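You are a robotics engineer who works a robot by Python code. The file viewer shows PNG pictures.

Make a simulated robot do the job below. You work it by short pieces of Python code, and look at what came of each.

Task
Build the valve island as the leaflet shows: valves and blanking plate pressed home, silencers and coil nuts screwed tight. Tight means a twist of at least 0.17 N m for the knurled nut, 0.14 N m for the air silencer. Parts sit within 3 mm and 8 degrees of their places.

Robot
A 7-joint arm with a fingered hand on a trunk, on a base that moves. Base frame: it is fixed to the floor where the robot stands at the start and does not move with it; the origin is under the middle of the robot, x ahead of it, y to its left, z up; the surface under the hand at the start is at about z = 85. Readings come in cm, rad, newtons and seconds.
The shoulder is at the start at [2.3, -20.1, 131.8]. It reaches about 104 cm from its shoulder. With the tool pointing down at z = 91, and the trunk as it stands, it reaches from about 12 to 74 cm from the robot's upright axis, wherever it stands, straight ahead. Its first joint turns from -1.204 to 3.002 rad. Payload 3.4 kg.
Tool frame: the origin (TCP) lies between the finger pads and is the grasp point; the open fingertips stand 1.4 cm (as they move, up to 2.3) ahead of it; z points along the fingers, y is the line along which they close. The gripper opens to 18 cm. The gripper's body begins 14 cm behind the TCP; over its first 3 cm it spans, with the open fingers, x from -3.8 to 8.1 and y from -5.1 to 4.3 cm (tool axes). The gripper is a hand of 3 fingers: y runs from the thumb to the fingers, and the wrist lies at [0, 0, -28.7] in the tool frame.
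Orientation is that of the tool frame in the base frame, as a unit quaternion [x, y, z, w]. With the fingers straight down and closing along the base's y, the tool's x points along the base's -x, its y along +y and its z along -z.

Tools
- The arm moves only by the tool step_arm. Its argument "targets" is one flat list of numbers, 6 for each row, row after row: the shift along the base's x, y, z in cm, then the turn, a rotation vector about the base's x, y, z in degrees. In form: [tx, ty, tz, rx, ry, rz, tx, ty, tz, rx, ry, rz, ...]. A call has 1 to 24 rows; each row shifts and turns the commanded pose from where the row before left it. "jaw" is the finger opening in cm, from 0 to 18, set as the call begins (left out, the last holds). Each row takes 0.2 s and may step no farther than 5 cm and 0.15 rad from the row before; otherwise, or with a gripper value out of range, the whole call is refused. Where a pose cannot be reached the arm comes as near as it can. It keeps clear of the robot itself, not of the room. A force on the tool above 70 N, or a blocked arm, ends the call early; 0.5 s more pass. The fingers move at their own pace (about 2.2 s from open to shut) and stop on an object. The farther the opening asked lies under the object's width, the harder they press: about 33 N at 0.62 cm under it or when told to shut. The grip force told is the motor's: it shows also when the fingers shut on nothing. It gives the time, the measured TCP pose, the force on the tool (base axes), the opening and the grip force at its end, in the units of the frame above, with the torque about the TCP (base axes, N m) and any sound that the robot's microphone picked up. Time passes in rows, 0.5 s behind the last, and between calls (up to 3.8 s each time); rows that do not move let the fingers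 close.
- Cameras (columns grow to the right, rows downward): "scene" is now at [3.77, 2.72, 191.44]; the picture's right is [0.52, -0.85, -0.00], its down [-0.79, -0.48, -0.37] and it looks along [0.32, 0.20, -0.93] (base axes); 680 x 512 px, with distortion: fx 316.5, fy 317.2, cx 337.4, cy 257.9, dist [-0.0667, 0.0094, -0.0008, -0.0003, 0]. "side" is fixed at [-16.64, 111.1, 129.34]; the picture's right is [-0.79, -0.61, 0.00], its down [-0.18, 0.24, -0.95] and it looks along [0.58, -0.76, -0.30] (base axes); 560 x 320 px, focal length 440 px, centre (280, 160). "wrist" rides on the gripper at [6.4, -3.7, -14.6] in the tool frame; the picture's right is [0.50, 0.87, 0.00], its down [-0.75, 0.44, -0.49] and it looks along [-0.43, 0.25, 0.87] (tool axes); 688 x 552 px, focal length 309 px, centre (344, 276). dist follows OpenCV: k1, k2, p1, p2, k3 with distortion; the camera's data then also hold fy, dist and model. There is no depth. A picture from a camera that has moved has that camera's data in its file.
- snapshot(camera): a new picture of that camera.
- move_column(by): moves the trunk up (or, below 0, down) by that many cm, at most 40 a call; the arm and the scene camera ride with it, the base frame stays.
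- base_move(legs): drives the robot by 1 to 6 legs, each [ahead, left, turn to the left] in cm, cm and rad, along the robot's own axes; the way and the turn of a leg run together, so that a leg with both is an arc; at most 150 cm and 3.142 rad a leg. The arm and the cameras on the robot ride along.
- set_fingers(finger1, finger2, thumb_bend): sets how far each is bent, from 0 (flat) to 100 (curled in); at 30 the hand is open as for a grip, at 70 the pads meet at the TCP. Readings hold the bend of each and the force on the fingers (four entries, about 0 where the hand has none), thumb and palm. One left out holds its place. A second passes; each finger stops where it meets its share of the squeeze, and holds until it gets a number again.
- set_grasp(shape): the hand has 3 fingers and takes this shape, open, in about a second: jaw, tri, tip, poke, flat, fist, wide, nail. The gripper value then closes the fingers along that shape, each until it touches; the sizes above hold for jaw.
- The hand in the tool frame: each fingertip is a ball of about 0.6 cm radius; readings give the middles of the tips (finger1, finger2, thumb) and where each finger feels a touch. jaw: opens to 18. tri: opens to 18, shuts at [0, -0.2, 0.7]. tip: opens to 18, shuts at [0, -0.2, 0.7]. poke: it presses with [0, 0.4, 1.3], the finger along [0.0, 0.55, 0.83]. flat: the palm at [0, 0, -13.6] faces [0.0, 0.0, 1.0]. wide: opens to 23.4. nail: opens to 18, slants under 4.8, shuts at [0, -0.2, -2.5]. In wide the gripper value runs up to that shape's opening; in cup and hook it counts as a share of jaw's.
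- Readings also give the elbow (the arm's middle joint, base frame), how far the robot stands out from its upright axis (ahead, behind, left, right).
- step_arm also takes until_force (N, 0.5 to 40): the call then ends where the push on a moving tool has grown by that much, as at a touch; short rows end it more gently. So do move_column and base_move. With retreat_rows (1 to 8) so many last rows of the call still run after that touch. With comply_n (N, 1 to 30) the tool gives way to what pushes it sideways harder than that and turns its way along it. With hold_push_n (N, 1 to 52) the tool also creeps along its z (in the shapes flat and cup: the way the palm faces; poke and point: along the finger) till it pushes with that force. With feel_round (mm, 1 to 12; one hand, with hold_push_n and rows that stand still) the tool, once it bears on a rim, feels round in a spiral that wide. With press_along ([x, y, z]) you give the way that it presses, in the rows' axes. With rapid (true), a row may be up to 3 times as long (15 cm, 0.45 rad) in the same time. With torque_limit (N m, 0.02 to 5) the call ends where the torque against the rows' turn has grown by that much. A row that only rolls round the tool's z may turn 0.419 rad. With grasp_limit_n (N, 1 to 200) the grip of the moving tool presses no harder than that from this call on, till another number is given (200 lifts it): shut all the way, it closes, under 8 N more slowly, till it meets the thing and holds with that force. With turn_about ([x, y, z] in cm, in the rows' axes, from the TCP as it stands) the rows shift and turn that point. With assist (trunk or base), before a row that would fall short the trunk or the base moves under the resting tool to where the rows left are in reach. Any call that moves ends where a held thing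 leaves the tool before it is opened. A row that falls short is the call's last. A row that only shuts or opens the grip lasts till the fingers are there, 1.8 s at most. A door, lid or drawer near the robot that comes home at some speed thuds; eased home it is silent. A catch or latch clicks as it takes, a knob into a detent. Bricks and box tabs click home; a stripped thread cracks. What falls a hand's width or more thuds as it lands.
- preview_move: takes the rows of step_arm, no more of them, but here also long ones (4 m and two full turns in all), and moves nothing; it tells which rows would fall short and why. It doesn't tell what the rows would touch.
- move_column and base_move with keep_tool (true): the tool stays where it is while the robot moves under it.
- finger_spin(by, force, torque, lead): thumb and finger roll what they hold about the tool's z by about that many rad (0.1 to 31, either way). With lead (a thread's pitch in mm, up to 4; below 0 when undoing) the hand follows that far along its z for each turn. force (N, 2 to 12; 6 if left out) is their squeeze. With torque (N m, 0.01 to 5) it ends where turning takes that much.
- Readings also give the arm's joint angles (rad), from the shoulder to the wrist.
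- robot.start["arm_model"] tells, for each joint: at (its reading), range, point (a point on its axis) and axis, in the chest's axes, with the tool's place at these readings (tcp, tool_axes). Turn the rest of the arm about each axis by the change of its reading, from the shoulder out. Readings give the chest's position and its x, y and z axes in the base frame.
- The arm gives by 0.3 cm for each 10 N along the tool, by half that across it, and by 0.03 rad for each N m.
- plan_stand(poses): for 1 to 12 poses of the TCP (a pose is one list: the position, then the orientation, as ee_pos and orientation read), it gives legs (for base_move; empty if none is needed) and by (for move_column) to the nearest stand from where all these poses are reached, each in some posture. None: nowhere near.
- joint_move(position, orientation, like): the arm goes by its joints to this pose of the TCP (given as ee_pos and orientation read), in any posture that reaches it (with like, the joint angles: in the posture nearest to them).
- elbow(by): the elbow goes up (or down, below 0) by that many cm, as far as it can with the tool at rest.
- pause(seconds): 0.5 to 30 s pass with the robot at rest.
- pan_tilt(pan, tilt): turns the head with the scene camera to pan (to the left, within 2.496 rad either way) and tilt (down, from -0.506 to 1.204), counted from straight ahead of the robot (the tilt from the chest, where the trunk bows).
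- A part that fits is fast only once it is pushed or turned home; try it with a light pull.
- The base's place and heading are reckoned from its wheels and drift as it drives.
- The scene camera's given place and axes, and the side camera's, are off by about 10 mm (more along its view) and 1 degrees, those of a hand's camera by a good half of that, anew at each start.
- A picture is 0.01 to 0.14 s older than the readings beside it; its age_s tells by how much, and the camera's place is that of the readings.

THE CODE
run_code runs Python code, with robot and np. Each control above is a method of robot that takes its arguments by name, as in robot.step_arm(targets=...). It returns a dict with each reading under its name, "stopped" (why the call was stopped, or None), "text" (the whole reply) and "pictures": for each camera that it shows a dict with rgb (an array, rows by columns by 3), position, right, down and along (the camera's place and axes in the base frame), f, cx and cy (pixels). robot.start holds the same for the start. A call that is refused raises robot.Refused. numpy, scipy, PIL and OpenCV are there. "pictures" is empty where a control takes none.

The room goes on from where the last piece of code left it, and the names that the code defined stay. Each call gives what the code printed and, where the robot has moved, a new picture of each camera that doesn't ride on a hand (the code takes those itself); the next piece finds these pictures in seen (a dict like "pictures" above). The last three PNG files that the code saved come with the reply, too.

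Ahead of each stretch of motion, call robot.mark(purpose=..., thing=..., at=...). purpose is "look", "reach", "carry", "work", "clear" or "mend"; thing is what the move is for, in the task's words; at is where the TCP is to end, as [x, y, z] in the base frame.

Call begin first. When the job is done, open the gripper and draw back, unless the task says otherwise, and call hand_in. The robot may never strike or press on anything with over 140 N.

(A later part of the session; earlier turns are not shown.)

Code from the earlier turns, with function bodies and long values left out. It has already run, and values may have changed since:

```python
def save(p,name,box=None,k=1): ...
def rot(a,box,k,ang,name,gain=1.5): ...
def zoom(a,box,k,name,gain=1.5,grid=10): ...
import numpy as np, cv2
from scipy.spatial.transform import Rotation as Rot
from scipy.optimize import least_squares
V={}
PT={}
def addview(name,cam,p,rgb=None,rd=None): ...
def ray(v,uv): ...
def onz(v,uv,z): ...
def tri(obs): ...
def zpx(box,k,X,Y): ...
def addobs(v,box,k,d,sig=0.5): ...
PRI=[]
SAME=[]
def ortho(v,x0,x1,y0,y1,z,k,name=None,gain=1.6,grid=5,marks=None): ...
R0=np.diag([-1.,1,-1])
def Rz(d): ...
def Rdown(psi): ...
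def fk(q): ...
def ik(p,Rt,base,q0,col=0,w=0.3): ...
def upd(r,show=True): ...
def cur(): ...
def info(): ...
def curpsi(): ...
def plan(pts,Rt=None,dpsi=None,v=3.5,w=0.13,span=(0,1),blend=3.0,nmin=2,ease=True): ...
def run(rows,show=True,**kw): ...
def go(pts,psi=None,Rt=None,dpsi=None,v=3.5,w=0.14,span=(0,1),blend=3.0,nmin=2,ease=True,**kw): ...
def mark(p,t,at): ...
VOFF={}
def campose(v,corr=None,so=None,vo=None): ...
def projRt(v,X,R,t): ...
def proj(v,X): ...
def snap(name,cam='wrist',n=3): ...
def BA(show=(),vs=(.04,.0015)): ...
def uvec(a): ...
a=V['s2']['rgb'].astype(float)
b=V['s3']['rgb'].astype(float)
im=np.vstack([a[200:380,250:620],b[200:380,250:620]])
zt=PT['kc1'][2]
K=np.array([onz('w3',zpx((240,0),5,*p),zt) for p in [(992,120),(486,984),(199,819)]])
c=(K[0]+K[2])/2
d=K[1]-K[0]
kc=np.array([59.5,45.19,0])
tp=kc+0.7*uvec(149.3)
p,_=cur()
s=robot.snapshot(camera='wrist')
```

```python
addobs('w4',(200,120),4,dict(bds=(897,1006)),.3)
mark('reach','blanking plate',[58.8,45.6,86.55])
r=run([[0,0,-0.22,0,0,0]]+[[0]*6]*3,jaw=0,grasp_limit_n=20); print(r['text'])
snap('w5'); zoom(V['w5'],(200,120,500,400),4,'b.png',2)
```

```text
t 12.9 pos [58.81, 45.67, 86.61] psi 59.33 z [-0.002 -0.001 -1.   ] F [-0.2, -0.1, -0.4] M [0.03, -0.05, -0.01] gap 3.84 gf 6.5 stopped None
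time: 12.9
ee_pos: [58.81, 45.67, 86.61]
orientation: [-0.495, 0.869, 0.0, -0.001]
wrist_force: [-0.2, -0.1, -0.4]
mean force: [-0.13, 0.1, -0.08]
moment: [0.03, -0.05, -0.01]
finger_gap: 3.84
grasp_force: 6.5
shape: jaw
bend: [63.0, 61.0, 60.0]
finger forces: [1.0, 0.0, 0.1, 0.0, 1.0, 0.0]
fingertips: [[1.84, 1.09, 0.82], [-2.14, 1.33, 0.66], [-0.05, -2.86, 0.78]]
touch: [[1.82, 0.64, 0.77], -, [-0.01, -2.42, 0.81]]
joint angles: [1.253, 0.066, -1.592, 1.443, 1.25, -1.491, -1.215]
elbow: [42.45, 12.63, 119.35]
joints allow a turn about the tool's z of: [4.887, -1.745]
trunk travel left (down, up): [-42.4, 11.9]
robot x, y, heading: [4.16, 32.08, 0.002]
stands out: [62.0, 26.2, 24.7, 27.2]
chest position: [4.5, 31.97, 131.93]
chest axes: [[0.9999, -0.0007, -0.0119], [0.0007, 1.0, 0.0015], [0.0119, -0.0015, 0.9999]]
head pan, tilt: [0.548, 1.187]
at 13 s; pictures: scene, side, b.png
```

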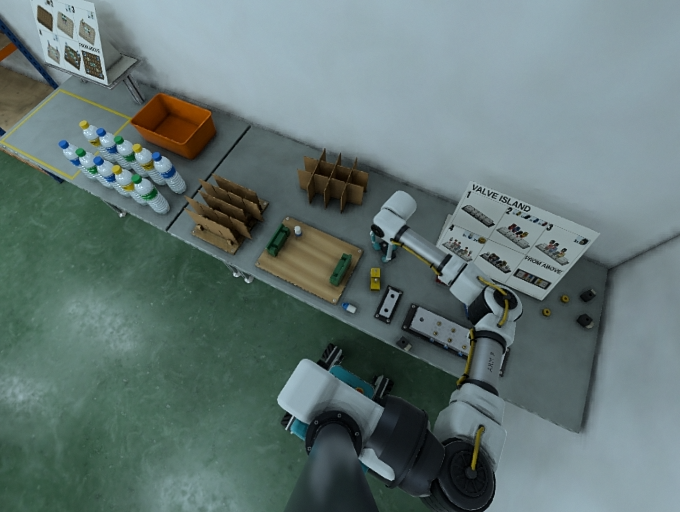

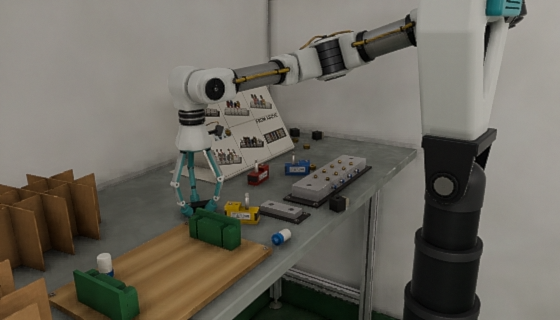

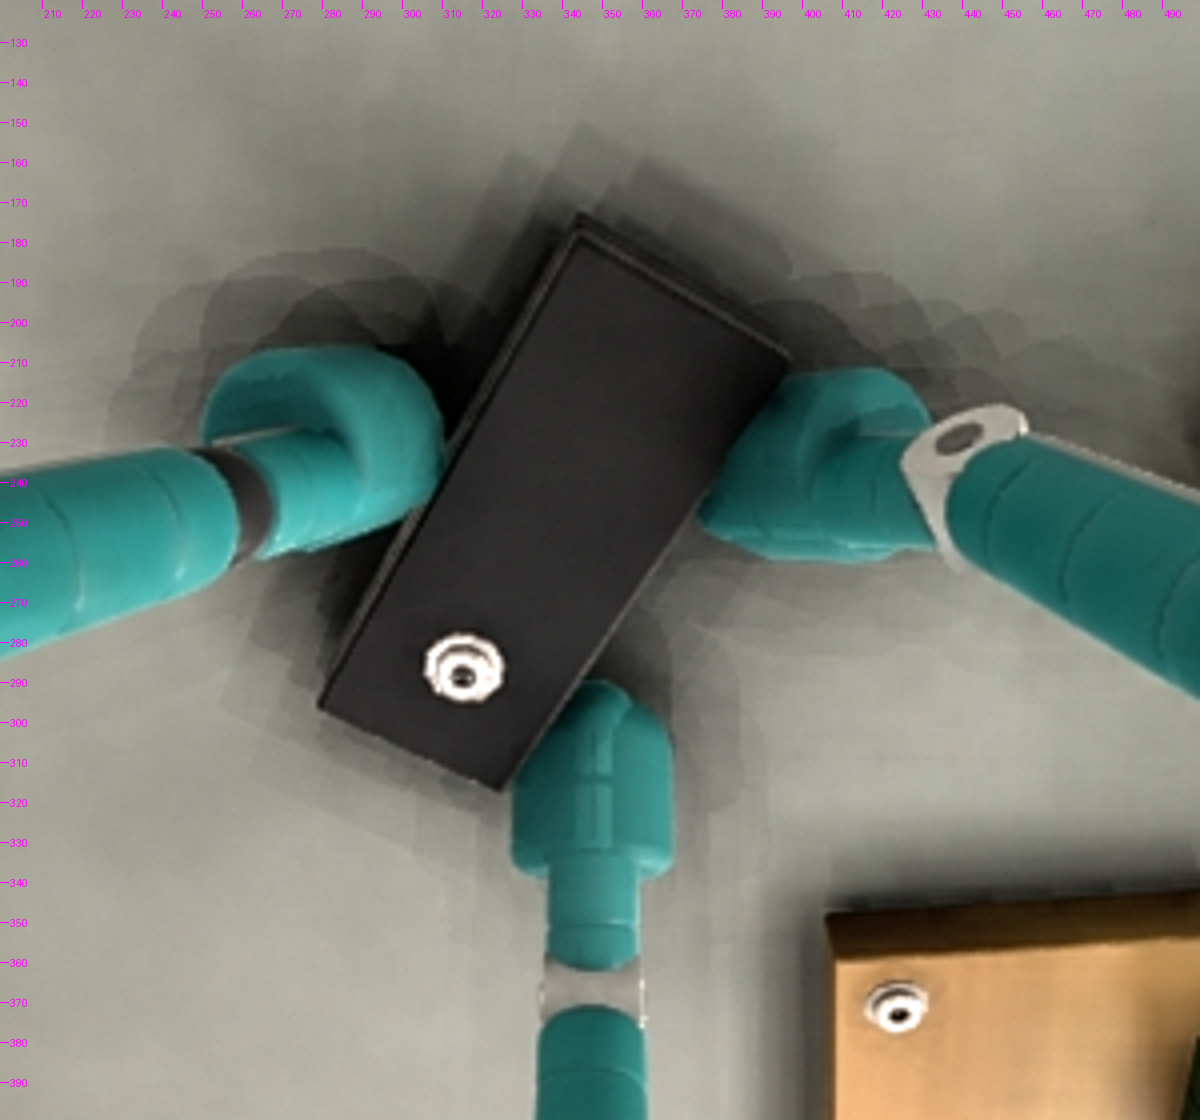

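```python
r=run([[0]*6]*2); info(); print(r.get('touch'))
mark('carry','blanking plate',[42.7,7.9,90])
p,_=cur()
r=go([[p[0],p[1],90]],v=1.5); info(); print(r.get('touch'))
snap('w6'); zoom(V['w6'],(250,150,440,340),6,'b.png',2.5)
```

```text
t 14.0 pos [58.82, 45.65, 86.6] psi 59.33 z [-0.002 -0.001 -1.   ] F [-0.4, -0.5, 0.8] M [0.02, 0.0, -0.01] gap 3.38 gf 19.8 stopped None
q [1.253, 0.066, -1.592, 1.443, 1.25, -1.491, -1.215] elbow [42.45, 12.63, 119.35] base [4.16, 32.08, 0.002] out [62.1, 26.2, 24.7, 27.2] trunk [-42.4, 11.9]
tips [[0.24, 0.92, 0.37], [-0.64, 0.82, 0.29], [0.0, -2.81, 0.73]] ff [16.2, 12.8, 0.0, 0.0, 24.4, 0.0] bend [70.0, 70.0, 60.0]
[[0.25, 0.63, 0.71], [-0.51, 0.51, 0.61], [-0.03, -2.57, 0.65]]
t 15.2 pos [58.84, 45.44, 90.08] psi 59.33 z [ 0.  0. -1.] F [0.1, -0.3, -1.1] M [-0.03, 0.01, 0.02] gap 3.57 gf 19.7 stopped None
q [1.292, 0.077, -1.557, 1.484, 1.283, -1.539, -1.199] elbow [43.11, 12.16, 120.85] base [4.16, 32.08, 0.002] out [62.2, 26.2, 24.7, 27.3] trunk [-42.4, 11.9]
tips [[0.42, 0.57, 0.42], [-0.76, 0.62, 0.33], [0.03, -2.97, 0.72]] ff [14.2, 12.7, 0.0, 0.0, 26.0, 0.0] bend [71.0, 70.0, 59.0]
[[0.45, 0.35, 0.44], [-0.69, 0.15, 0.32], [-0.01, -2.62, 0.63]]
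at 15 s; pictures: scene, side, b.png
```

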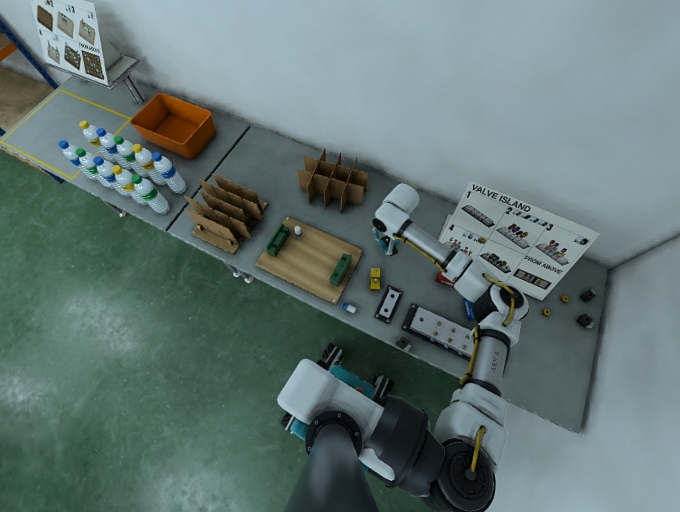

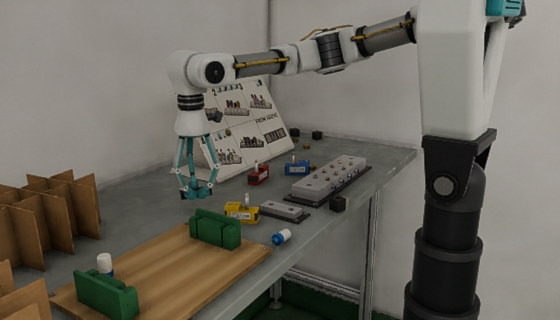

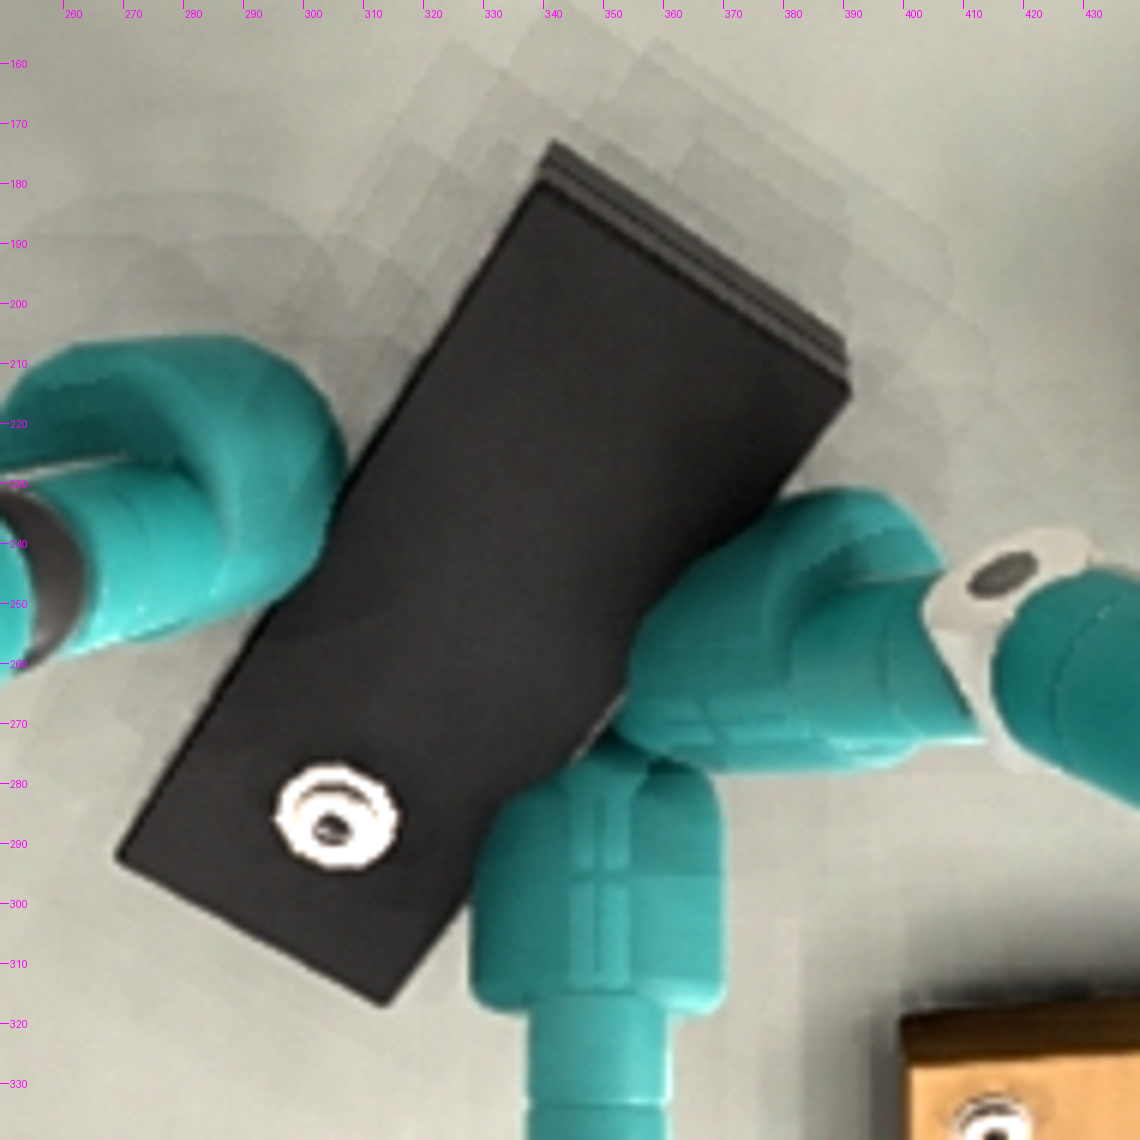

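```python
lib7=r'''
def toolpose(v):
    r=(V[v] if isinstance(v,str) else v)['rd']; return np.array(r['ee_pos'],float),Rot.from_quat(r['orientation']).as_matrix()
def fitpose(v,M,uv,R0_,t0,sig=.4,rp=.2):
    M=np.array(M,float); uv=np.array(uv,float)
    def f(x):
        R=Rot.from_rotvec(x[3:]).as_matrix()@R0_
        return np.r_[((proj(v,M@R.T+x[:3])-uv)/sig).ravel(),x[3:5]/rp]
    s=least_squares(f,np.r_[t0,0,0,0]); R=Rot.from_rotvec(s.x[3:]).as_matrix()@R0_
    C=np.sqrt(np.diag(np.linalg.inv(s.jac.T@s.jac)))
    print('res',(s.fun[:-2]*sig).round(1),'sd',C[:3].round(2),np.degrees(C[3:]).round(1))
    print('world t',s.x[:3],'ypr',Rot.from_matrix(R).as_euler('ZYX',degrees=True))
    return R,s.x[:3]
def inhand(v,R,t):
    p,Rt=toolpose(v); Rh,th=Rt.T@R,Rt.T@(t-p); print('in hand t',th,'ypr',Rot.from_matrix(R0@Rh).as_euler('ZYX',degrees=True)); return Rh,th
def toolfor(Rh,th,R,t):
    Rt=R@Rh.T; return t-Rt@th,Rt
'''
exec(lib7)
a,b,h=3.66,1.445,1.42
KM=[[-a,-b,h],[-a,b,h],[a,b,h],[a,-b,h],[2.04,0,h+.265],[-a,-b,0]]
for v,B,k,pts in [('w4',(200,120),4,[(600,236),(808,361),(520,788),(335,699),(479,671),(597,213)]),('w6',(250,150),6,[(538,186),(853,396),(386,1009),(113,857),(332,828),(553,139)])]:
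    R,t=fitpose(v,KM,[zpx(B,k,*p) for p in pts],Rz(60),toolpose(v)[0]-[0,0,1.7]); Rh,th=inhand(v,R,t)
```

```text
res [-0.3  0.1 -0.1 -0.2 -0.6 -0.3  0.3  0.6  0.  -0.1  0.6 -0.2] sd [0.02 0.03 0.05] [0.6 0.8 0.2]
world t [59.465 45.097 85.115] ypr [60.003  0.477  1.036]
in hand t [ 0.11  -0.818  1.664] ypr [0.669 0.378 0.978]
res [-0.1 -0.4  0.2 -0.  -0.1 -0.5  0.3  0.2 -0.3  0.4  0.1  0.3] sd [0.02 0.03 0.05] [0.6 0.7 0.2]
world t [60.107 44.936 88.68 ] ypr [56.953  3.453  2.759]
in hand t [-0.213 -1.347  1.4  ] ypr [-2.381  3.453  2.759]
at 15 s; pictures: none, as the robot has not moved
```

```python
def station(i):
    f,b=PT['s%df'%i],PT['s%db'%i]; c=(f+b)/2
    d=(PT['s1f']+PT['s1b']-PT['s4f']-PT['s4b']); az=np.degrees(np.arctan2(d[1],d[0]))-90
    return np.array([c[0],c[1],PT['hL'][2]]),az
c,az=station(3); print(c,az)
p,Rt=toolfor(Rh,th,Rz(az),c+[0,0,4]); print(p,Rt)
p0,_=cur()
rows=plan([[p0[0]-1,p0[1]-3,97],[p[0]+1.5,p[1]+5,97],p],Rt,None,blend=5)
print(len(rows),robot.preview_move(targets=[float(x) for x in rows.ravel()])['text'])
r=run(np.vstack([rows,np.zeros(6)])); info()
snap('w7'); save(V['w7'],'a.png',k=2)
```

```text
[42.676  7.217 88.347] 5.099948240607986
[42.2    8.582 93.662] [[-0.989 -0.13   0.064]
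 [-0.133  0.99  -0.042]
 [-0.058 -0.051 -0.997]]
15 every row is in reach
fingertips at the last pose, as now bent (base frame): [[41.8, 9.2, 93.2], [43.0, 9.4, 93.4], [42.7, 5.7, 93.1]]
t 18.9 pos [42.26, 8.75, 93.54] psi 7.89 z [ 0.063 -0.044 -0.997] F [1.3, 0.2, 0.0] M [0.02, 0.01, 0.0] gap 3.48 gf 19.7 stopped None
q [1.117, 1.157, -1.445, 2.508, 1.145, -1.573, -0.361] elbow [22.98, -21.9, 124.22] base [4.15, 32.09, 0.002] out [43.7, 26.2, 24.6, 61.5] trunk [-42.4, 11.9]
tips [[0.42, 0.57, 0.42], [-0.8, 0.64, 0.49], [0.01, -3.05, 0.58]] ff [14.2, 11.9, 0.0, 0.0, 25.6, 0.0] bend [70.0, 69.0, 59.0]
at 19 s; pictures: scene, side, a.png
```

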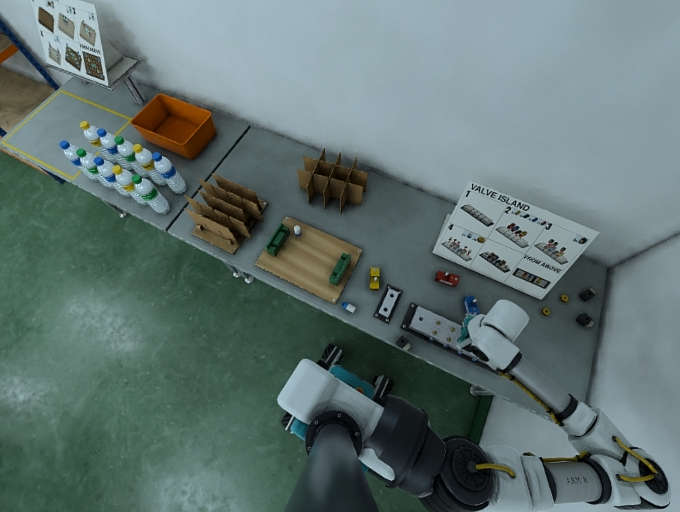

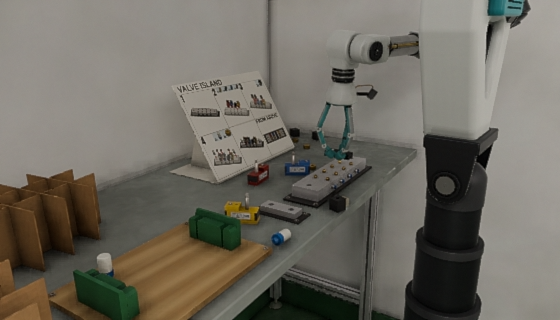

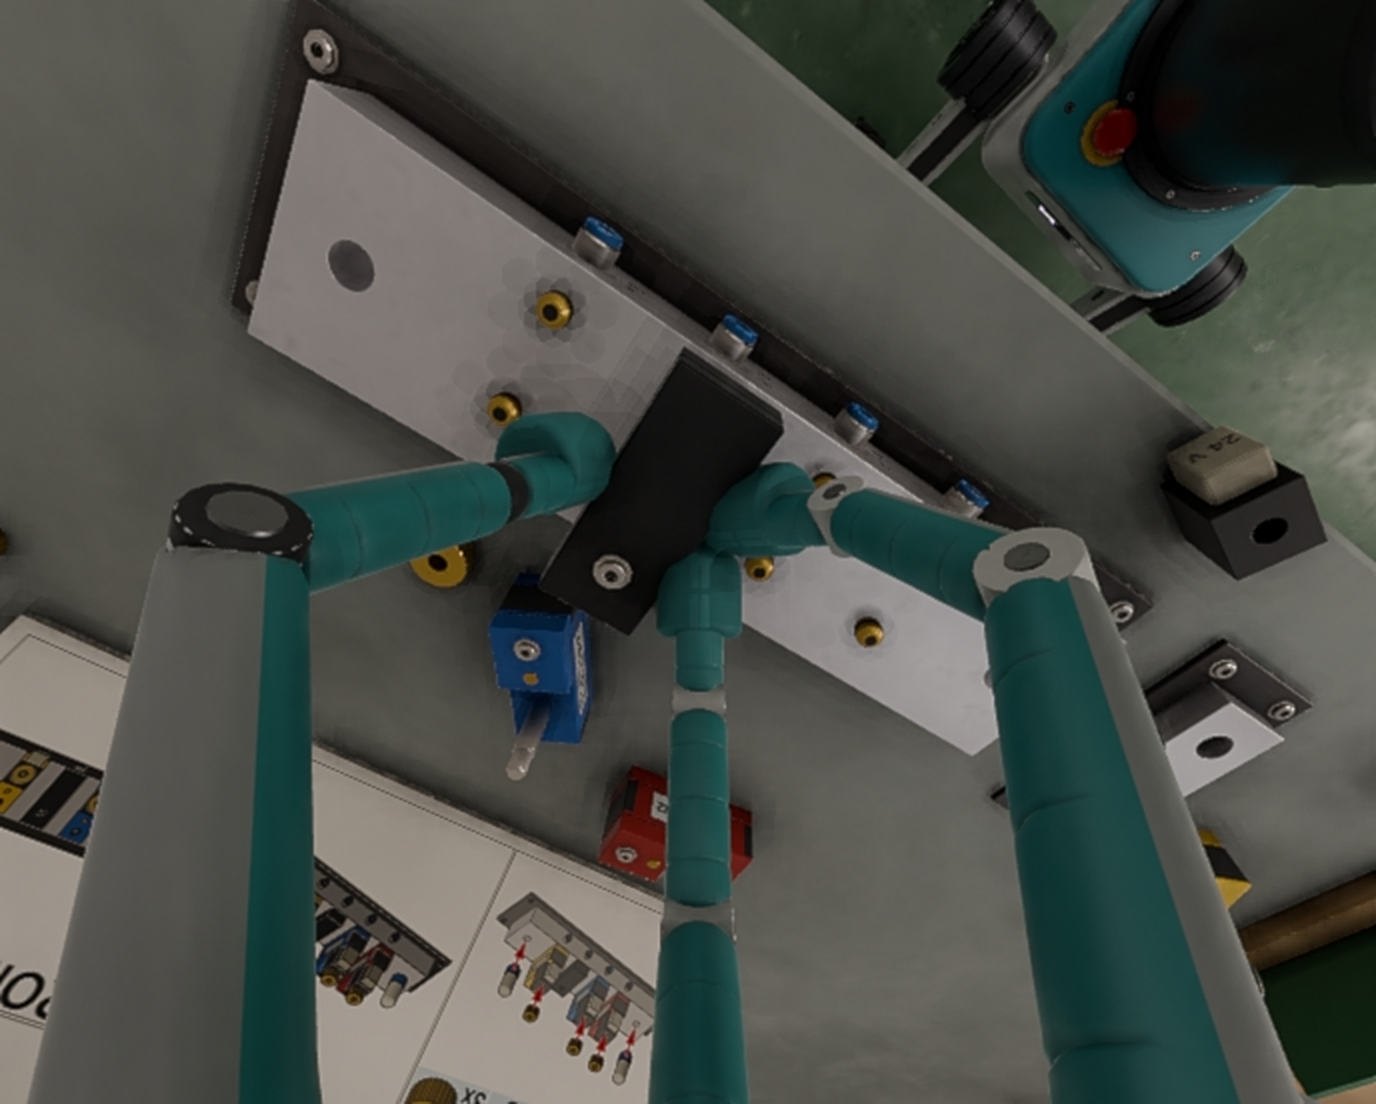

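```python
zoom(V['w7'],(140,10,340,230),6,'a.png',1.7)
zoom(V['w7'],(235,165,465,400),6,'b.png',2.2)
zoom(V['w7'],(540,205,688,400),6,'c.png',2)
```

```text
at 19 s; pictures: a.png, b.png, c.png
```

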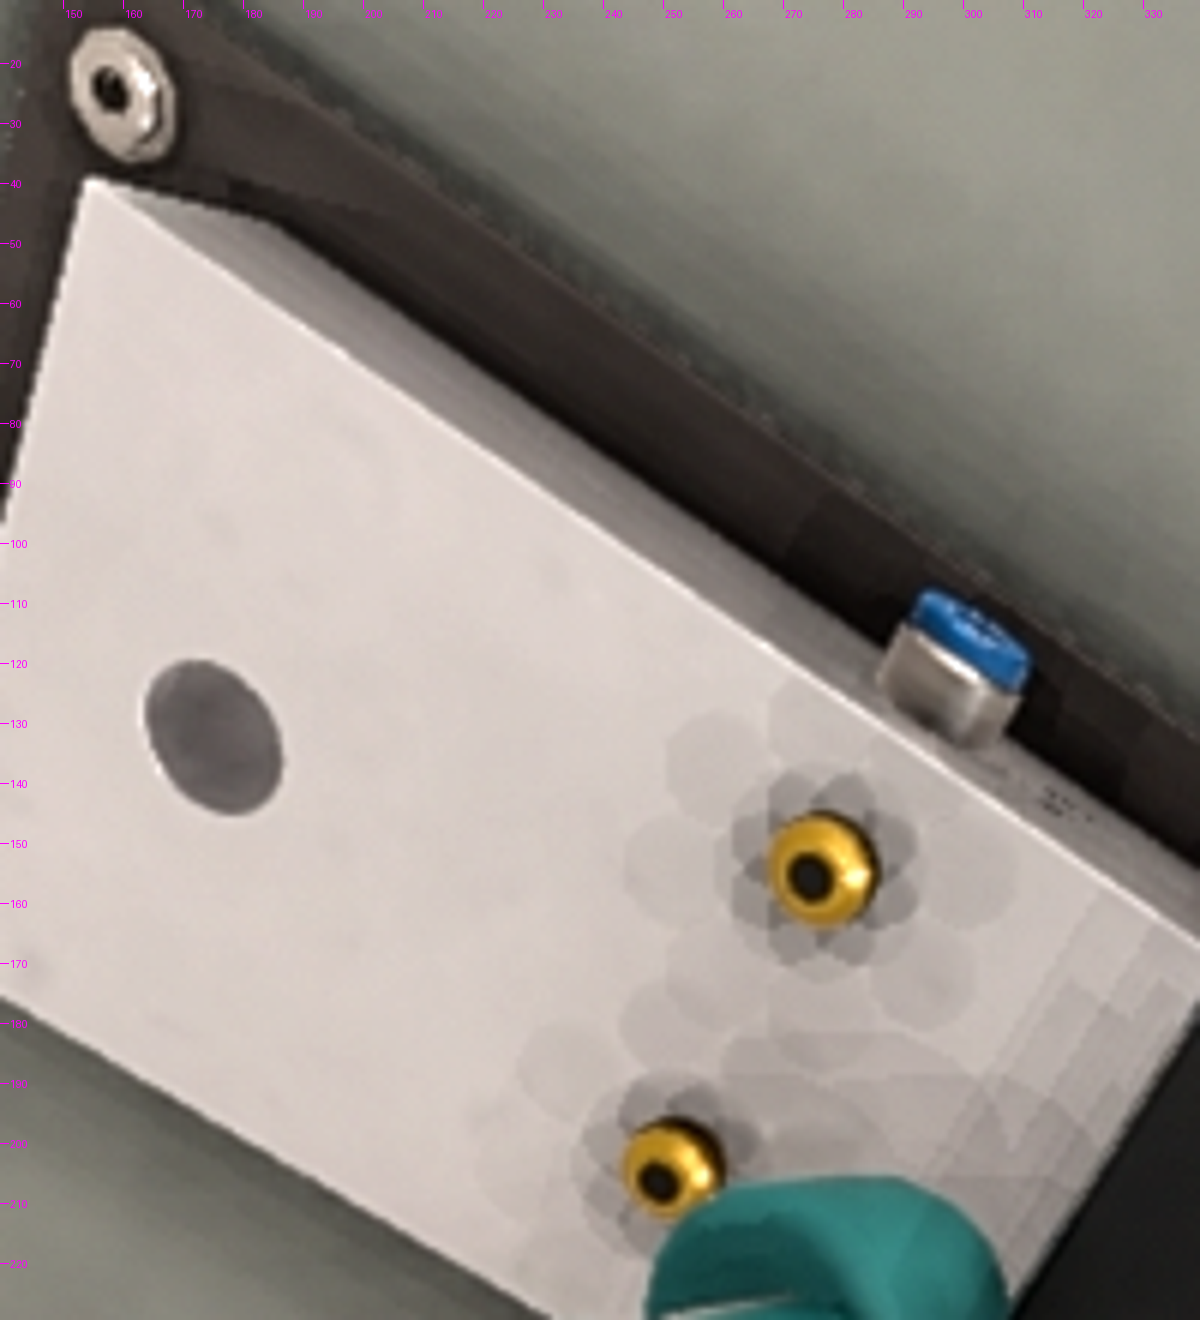

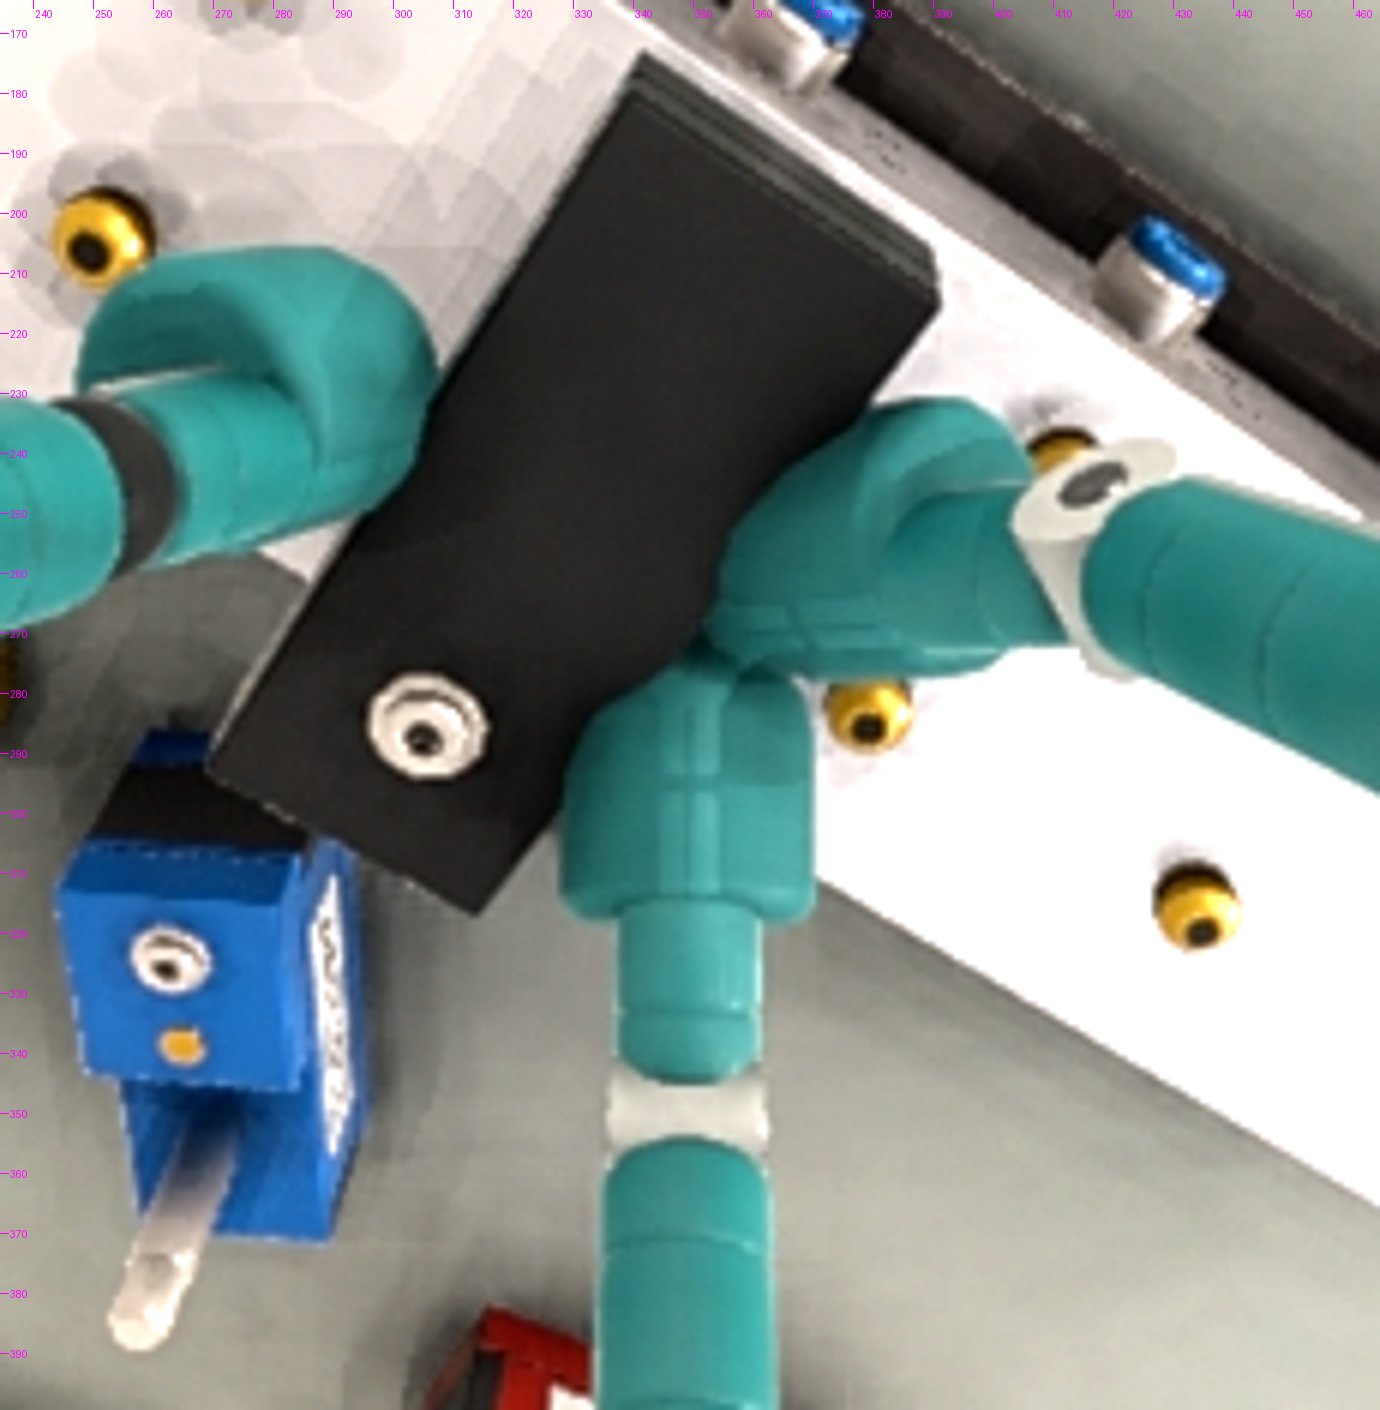

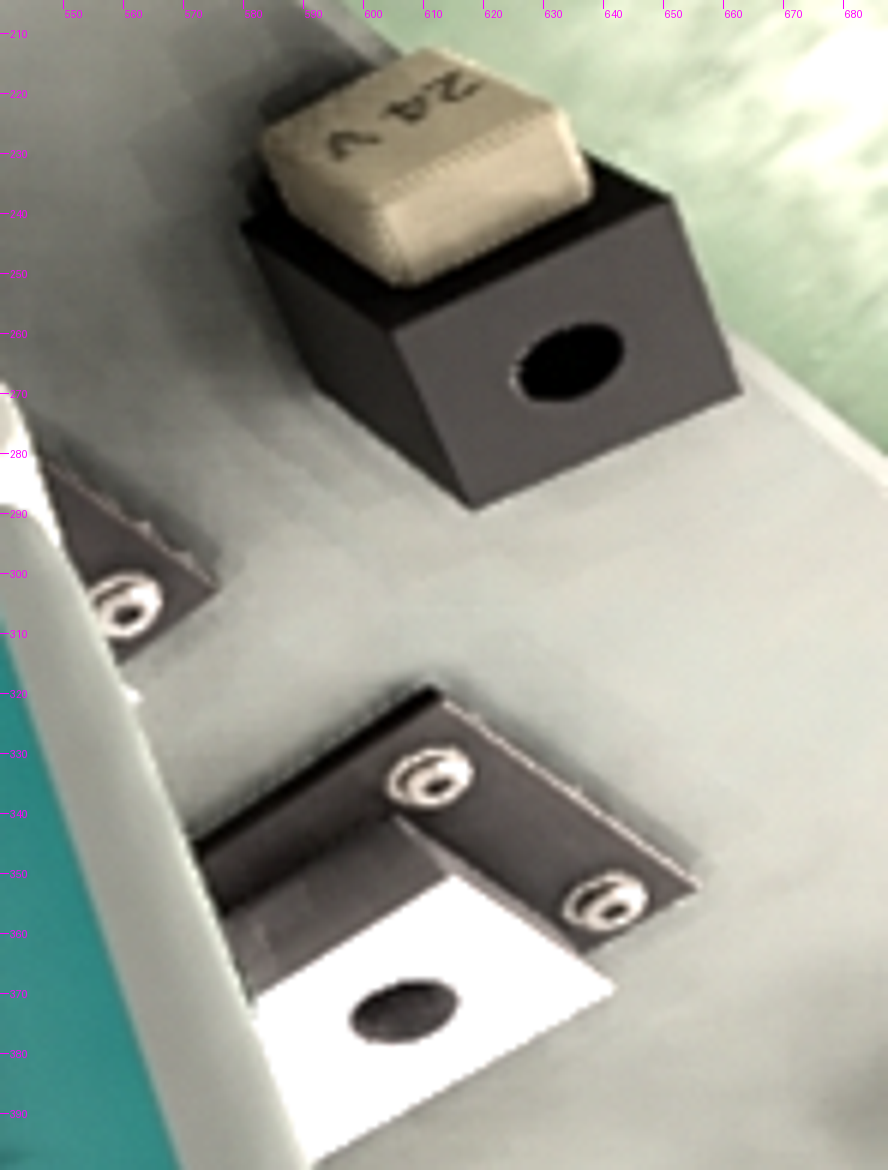

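```python
addobs('w7',(140,10),6,dict(FR=(110,91),hR=(214,737),s4f=(810,877),s4b=(658,1183)),.3)
addobs('s0',(315,210),8,dict(FR=(831,824)))
addobs('w7',(235,165),6,dict(s2b=(868,727),s1b=(1201,932),bscrew=(166,968),bled=(182,1046)),.3)
addobs('w7',(235,165),6,dict(bstem=(138,1327)),.6)
addobs('w7',(540,205),6,dict(coil1=(570,362),FL=(126,613),honear=(404,1011),hs3=(436,785),hs4=(615,909)),.3)
addobs('w7',(0,0),2,dict(nut1=(439,564),rscrew=(625,856)),.5)
SAME[2]=['BL','FL','BR','FR']; SAME.append(['honear','hofar'])
BA(['s1f','s1b','s2f','s2b','s3f','s3b','s4f','s4b','hL','hR','coil1','honear','hofar','bscrew','bled','bstem','rscrew','rled','rstem','yscrew','yled','ystem','nut1','FR','FL','BL','BR'])
c,az=station(3); print(c,az)
B=(235,165); pts=[(631,92),(943,310),(478,918),(203,770),(422,738),(644,50)]
R,t=fitpose('w7',KM,[zpx(B,6,*p) for p in pts],Rz(5),toolpose('w7')[0]-[0,0,1.7]); Rh,th=inhand('w7',R,t)
print(VOFF['w7'])
```

```text
wrist [-0.097 -0.336  0.317  0.006 -0.005 -0.004] sd [0.129 0.145 0.157 0.003 0.003 0.002] stands {0: array([-0.177,  0.252,  0.002])} cost 27.6
s1f [39.983 17.132 89.101] [0.11 0.11 0.17] [('w0', 0.0), ('s0', 0.1), ('d0', 0.4)]
s1b [43.59  17.429 89.107] [0.11 0.11 0.17] [('w0', 0.3), ('s0', 0.4), ('d0', 0.6), ('w7', 0.3)]
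s2f [40.423 12.14  89.101] [0.11 0.11 0.17] [('w0', 0.0), ('s0', 0.2), ('d0', 0.4)]
s2b [44.013 12.444 89.104] [0.12 0.11 0.17] [('w0', 0.0), ('s0', 0.1), ('d0', 0.1), ('w7', 0.0)]
s3f [40.832  7.162 89.102] [0.12 0.12 0.17] [('w0', 0.0), ('s0', 0.1), ('d0', 0.3)]
s3b [44.435  7.447 89.102] [0.12 0.12 0.17] [('w0', 0.0), ('s0', 0.1), ('d0', 0.3)]
s4f [41.273  2.165 89.098] [0.13 0.12 0.17] [('w0', 0.1), ('s0', 0.3), ('d0', 0.3), ('w7', 0.1)]
s4b [44.86   2.476 89.114] [0.13 0.12 0.17] [('w0', 0.2), ('s0', 0.2), ('d0', 0.4), ('w7', 0.2)]
hL [41.916 23.003 88.338] [0.1  0.12 0.17] [('w0', 0.0), ('s0', 0.2), ('d0', 0.5)]
hR [44.121 -3.293 88.33 ] [0.14 0.13 0.17] [('w0', 0.2), ('s0', 0.2), ('d0', 0.6), ('w7', 0.2)]
coil1 [32.371 24.709 87.833] [0.09 0.13 0.19] [('s0', 0.3), ('d0', 0.4), ('w7', 0.1)]
honear [39.083 34.551 86.579] [0.09 0.13 0.17] [('s0', 0.4), ('d0', 0.4), ('w7', 0.1)]
hofar [44.686 35.123 86.581] [0.1  0.09 0.17] [('s0', 0.1), ('d0', 0.2), ('w1', 0.0)]
bscrew [52.881  7.999 89.004] [0.13 0.12 0.16] [('w0', 0.1), ('s0', 0.1), ('d0', 0.2), ('w7', 0.1)]
bled [54.132  8.888 88.805] [0.13 0.12 0.16] [('w0', 0.1), ('s0', 0.2), ('w7', 0.1)]
bstem [56.078 10.31  91.587] [0.13 0.13 0.16] [('w0', 0.2), ('s0', 0.4), ('d0', 0.7), ('w7', 0.6)]
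rscrew [60.98  18.444 88.995] [0.12 0.12 0.16] [('w0', 0.0), ('s0', 0.0), ('d0', 0.6), ('w1', 0.0), ('w7', 0.3)]
rled [60.684 19.931 88.809] [0.12 0.12 0.16] [('w0', 0.1), ('s0', 0.2), ('w1', 0.1)]
rstem [60.223 22.26  91.589] [0.12 0.12 0.16] [('w0', 0.1), ('s0', 0.7), ('d0', 0.5), ('w1', 0.1)]
yscrew [49.032 44.567 88.999] [0.1  0.1  0.16] [('s0', 0.3), ('d0', 0.1), ('w2', 0.1), ('w3', 0.2)]
yled [47.723 43.836 88.803] [0.09 0.1  0.16] [('w1', 0.1), ('w2', 0.0)]
ystem [45.602 42.675 91.595] [0.09 0.1  0.16] [('s0', 0.4), ('d0', 0.5), ('w1', 0.1)]
nut1 [53.996  3.187 85.946] [0.14 0.13 0.18] [('w0', 0.3), ('s0', 0.3), ('d0', 0.5), ('w7', 0.7)]
FR [40.491 -7.45  85.561] [0.15 0.14 0.18] [('w7', 0.0), ('s0', 0.1)]
FL [37.586 26.474 85.56 ] [0.09 0.12 0.18] [('s0', 0.1), ('d0', 0.1), ('w7', 0.0)]
BL [45.653 27.195 85.561] [0.11 0.09 0.18] [('s0', 0.3), ('d0', 0.4), ('w1', 0.0)]
BR [48.443 -6.755 85.561] [0.15 0.14 0.18] [('w0', 0.0), ('s0', 0.1)]
[42.633  7.305 88.338] 4.889190930109578
res [-0.3  0.3  0.4 -0.6 -0.4 -0.2  0.3 -0.2 -0.2  0.5  0.2  0.2] sd [0.03 0.02 0.05] [0.7 0.5 0.2]
world t [42.437  7.339 92.179] ypr [ 5.023 -0.253 -0.226]
in hand t [ 0.095 -1.349  1.43 ] ypr [-2.71   3.13   2.594]
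[ 0.001 -0.006  0.002  0.    -0.001 -0.   ]
at 19 s; pictures: none, as the robot has not moved
```

```python
fitpose('w4',KM,[zpx((200,120),4,*p) for p in [(600,236),(808,361),(520,788),(335,699),(479,671),(597,213)]],Rz(60),toolpose('w4')[0]-[0,0,1.7])
p,Rt=toolfor(Rh,th,Rz(az),c+[0.03,0.02,1.1]); print(p)
mark('carry','blanking plate',p-[0,0,1.1])
r=run(np.vstack([plan([p],Rt,v=1.2),np.zeros(6)]))
snap('w8'); zoom(V['w8'],(200,100,470,340),5,'b.png',2.2)
```

```text
res [-0.3  0.1 -0.1 -0.2 -0.6 -0.3  0.3  0.6  0.  -0.1  0.6 -0.2] sd [0.02 0.03 0.05] [0.6 0.8 0.2]
world t [59.365 45.029 85.032] ypr [59.912  0.516  0.923]
[42.496  8.731 90.804]
t 20.0 pos [42.47, 8.56, 90.91] psi 7.41 z [ 0.058 -0.036 -0.998] F [-0.4, -0.5, -0.8] M [0.03, 0.01, 0.01] gap 3.48 gf 20.2 stopped None
at 20 s; pictures: scene, side, b.png
```

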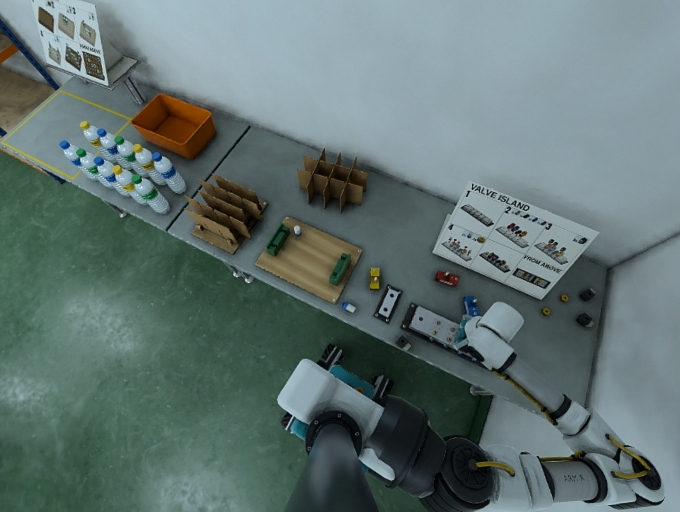

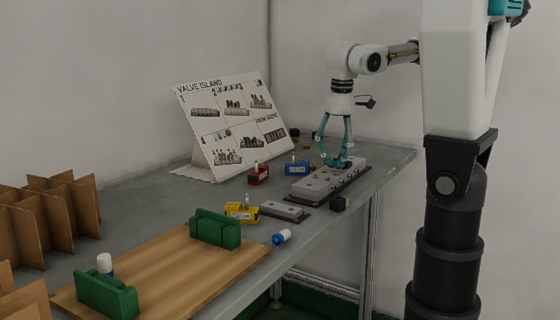

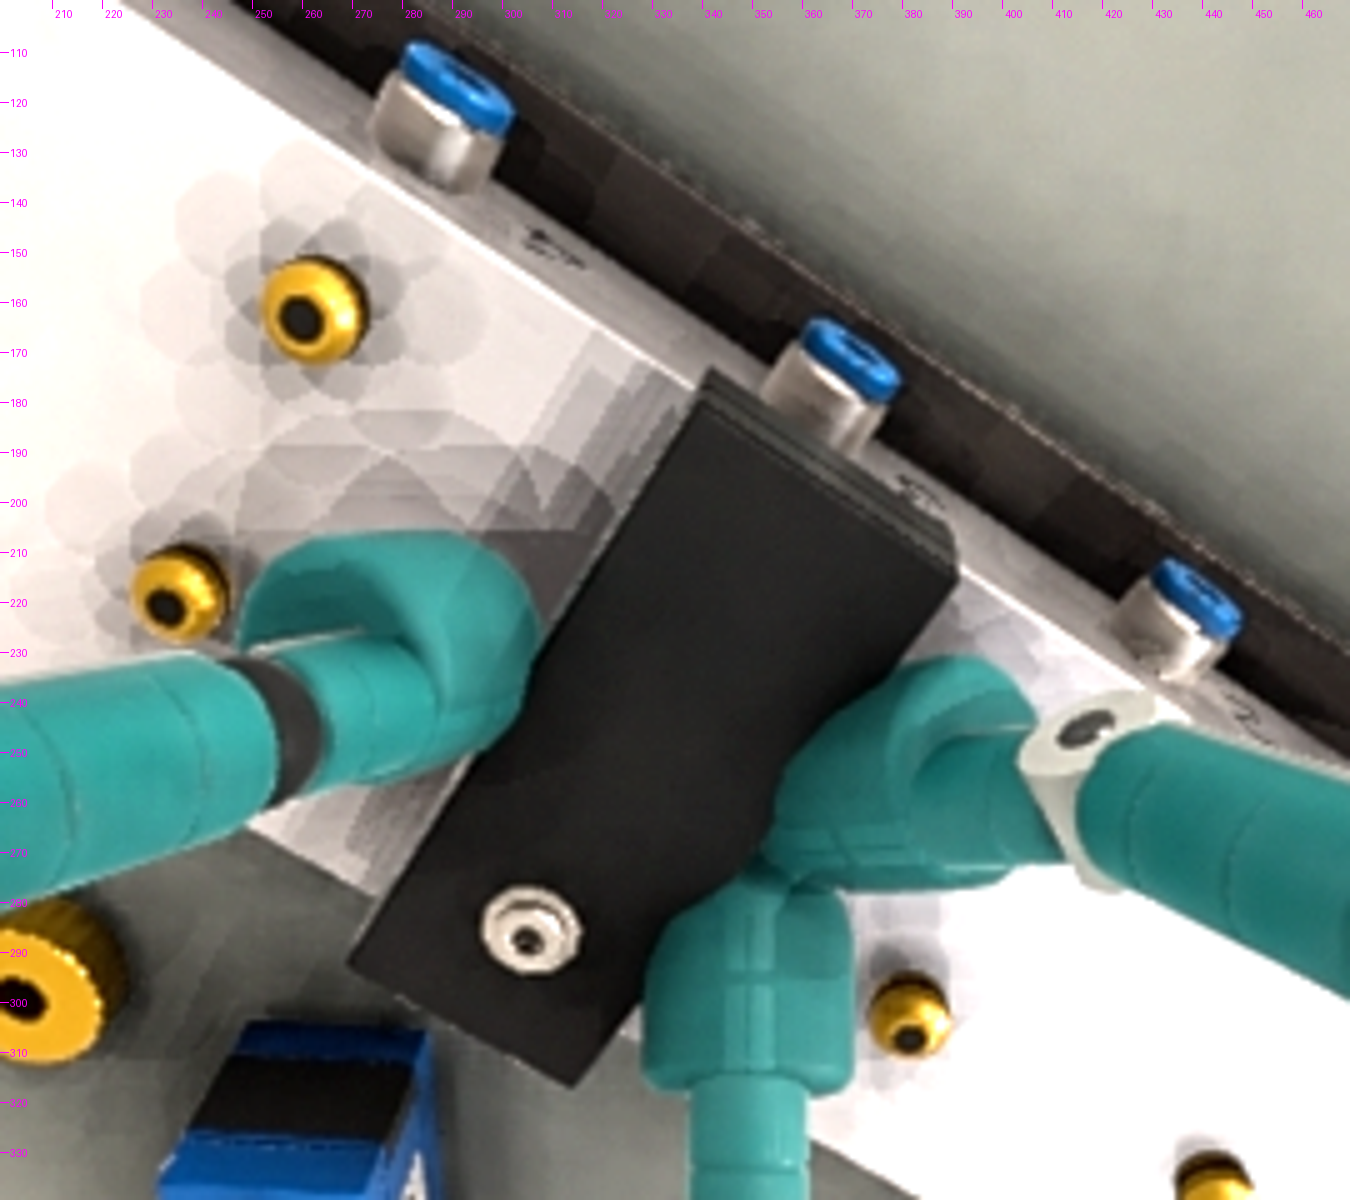

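```python
addobs('w8',(200,100),5,dict(s4f=(301,318),s4b=(165,607),s2b=(909,1040)),.3)
BA(['s4f','s4b','s2b'])
c,az=station(3); print(c,az)
zt=PT['hL'][2]
def loc(P): return Rz(-az)@(np.array(P)-c)
for n,v,uv in [('FRc','w7',zpx((140,10),6,86,178)),('BRc','w7',zpx((0,0),2,248,331)),('BLc','w7',zpx((0,0),2,972,756)),('BRc','w0',zpx((350,0),4,160,277)),('BLc','w0',zpx((350,0),4,1138,852)),('front edge','w8',zpx((200,100),5,600,325))]:
    print(n,loc(onz(v,uv,zt)))
for n in ['hL','hR','s1f','s1b','s2f','s2b','s3f','s3b','s4f','s4b']: print(n,loc(PT[n]))
B=(200,100); pts=[(700,404),(961,584),(573,1089),(347,963),(528,941),(712,368)]
R,t=fitpose('w8',KM,[zpx(B,5,*p) for p in pts],Rz(5),toolpose('w8')[0]-[0,0,1.7]); Rh,th=inhand('w8',R,t); print(loc(t))
# leaflet from-above panel, rectified
src=np.float32([zpx((0,0),2,*p) for p in [(646,653),(446,580),(470,533),(658,604)]])
H=cv2.getPerspectiveTransform(np.float32([[100,100],[1300,100],[1300,440],[100,440]]),src)
im=cv2.warpPerspective(V['w0']['rgb'],H,(1400,540),flags=cv2.INTER_CUBIC|cv2.WARP_INVERSE_MAP); zoom(im,(0,0,1400,540),1,'a.png',1.7,50)
```

```text
wrist [-0.05  -0.298  0.378  0.008 -0.005 -0.004] sd [0.126 0.143 0.156 0.003 0.003 0.002] stands {0: array([-0.166,  0.305,  0.001])} cost 32.6
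s4f [41.25   2.264 89.145] [0.13 0.12 0.17] [('w0', 0.2), ('s0', 0.3), ('d0', 0.3), ('w7', 0.0), ('w8', 0.2)]
s4b [44.835  2.573 89.162] [0.13 0.12 0.17] [('w0', 0.2), ('s0', 0.2), ('d0', 0.4), ('w7', 0.2), ('w8', 0.1)]
s2b [44.001 12.536 89.156] [0.11 0.11 0.17] [('w0', 0.2), ('s0', 0.1), ('d0', 0.2), ('w7', 0.2), ('w8', 0.4)]
[42.615  7.398 88.38 ] 4.8721731554173715
FRc [ -3.175 -12.936   0.   ]
BRc [  4.293 -12.929   0.   ]
BLc [ 4.372 17.955  0.   ]
BRc [  4.378 -13.031   0.   ]
BLc [ 4.43 17.96  0.  ]
front edge [-3.196 -2.496  0.   ]
hL [ 0.617 15.681  0.   ]
hR [  0.578 -10.664  -0.007]
s1f [-1.802 10.003  0.77 ]
s1b [1.81  9.981 0.775]
s2f [-1.788  4.999  0.77 ]
s2b [1.817 5.002 0.776]
s3f [-1.805  0.013  0.771]
s3b [ 1.805 -0.013  0.77 ]
s4f [-1.796 -4.999  0.765]
s4b [ 1.803 -4.996  0.782]
res [-0.2  0.2  0.3 -0.4 -0.1 -0.3  0.2  0.2 -0.4  0.1  0.3  0.2] sd [0.03 0.02 0.05] [0.7 0.5 0.2]
world t [42.551  7.482 89.48 ] ypr [4.763 0.675 0.752]
in hand t [ 0.135 -1.016  1.471] ypr [-2.489  3.839  3.11 ]
[-0.056  0.089  1.1  ]
at 20 s; pictures: a.png
```

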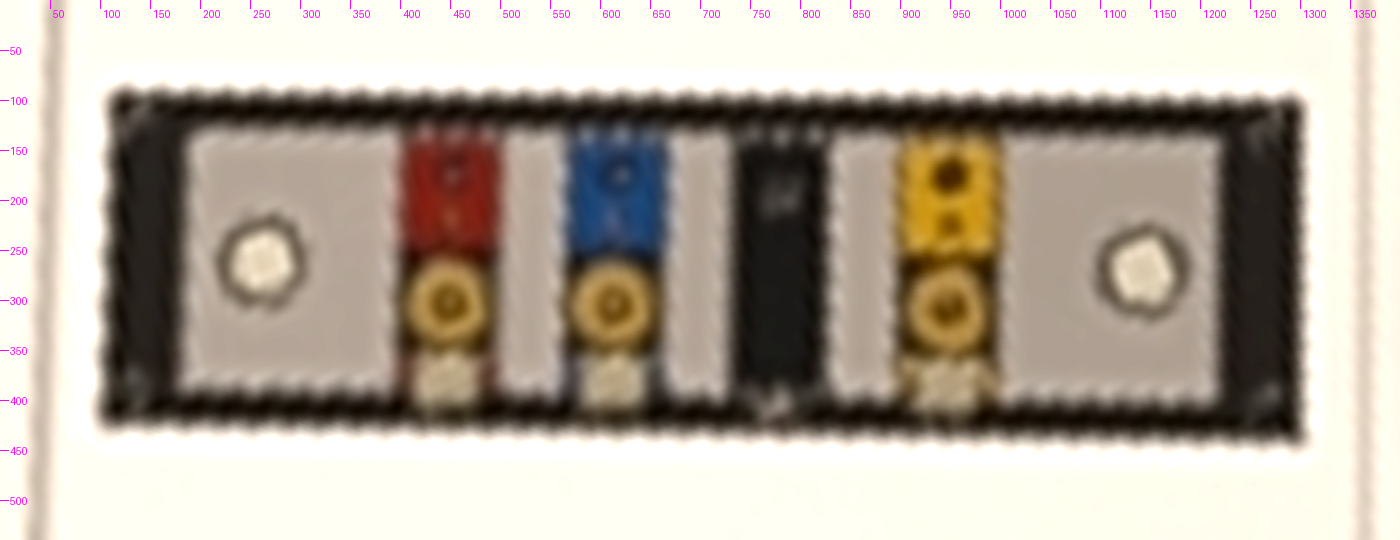

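```python
_p,_R=np.array(robot.start['ee_pos']),Rot.from_quat(robot.start['orientation']).as_matrix()
MR=_R.T@V['w0']['R']; Mt=_R.T@(V['w0']['t']-_p); print(MR,Mt)
for n in ['w1','w2','w3','w4','w5','w6','w7','w8']:
    v=V[n]; p,R=toolpose(n); Rc=v['R']@MR.T; pc=v['t']-Rc@Mt
    print(n,pc-p,np.degrees(Rot.from_matrix(Rc@R.T).as_rotvec()),VOFF.get(n), R.T@(v['t']-p))
```

```text
[[ 0.5   -0.753 -0.428]
 [ 0.866  0.436  0.244]
 [ 0.003 -0.492  0.87 ]] [  6.309  -3.651 -14.455]
w1 [0.045 0.103 0.075] [0.008 0.055 0.012] [-0.004  0.    -0.011 -0.     0.    -0.   ] [  6.249  -3.551 -14.535]
w2 [-0.027  0.101  0.131] [-0.026  0.227 -0.147] [ 0.028 -0.007 -0.013 -0.    -0.001  0.   ] [  6.209  -3.608 -14.589]
w3 [0.035 0.073 0.077] [ 0.049  0.083 -0.106] [-0.015  0.017  0.024  0.     0.001 -0.   ] [  6.236  -3.657 -14.526]
w4 [ 0.059 -0.041  0.18 ] [0.019 0.145 0.131] [-0.011 -0.007 -0.003 -0.     0.     0.   ] [  6.291  -3.771 -14.633]
w5 [ 0.034 -0.279 -0.024] [-0.013  0.137  0.024] None [  6.509  -3.854 -14.433]
w6 [0.104 0.098 0.035] [-0.083  0.176  0.07 ] None [  6.126  -3.726 -14.5  ]
w7 [-0.084 -0.097  0.062] [ 0.092 -0.009 -0.042] [ 0.003  0.01   0.047  0.001 -0.001 -0.001] [  6.409  -3.756 -14.51 ]
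w8 [-0.135  0.156  0.169] [ 0.204  0.019 -0.003] [ 0.001 -0.014 -0.07  -0.001  0.001  0.   ] [  6.416  -3.536 -14.623]
at 20 s; pictures: none, as the robot has not moved
```

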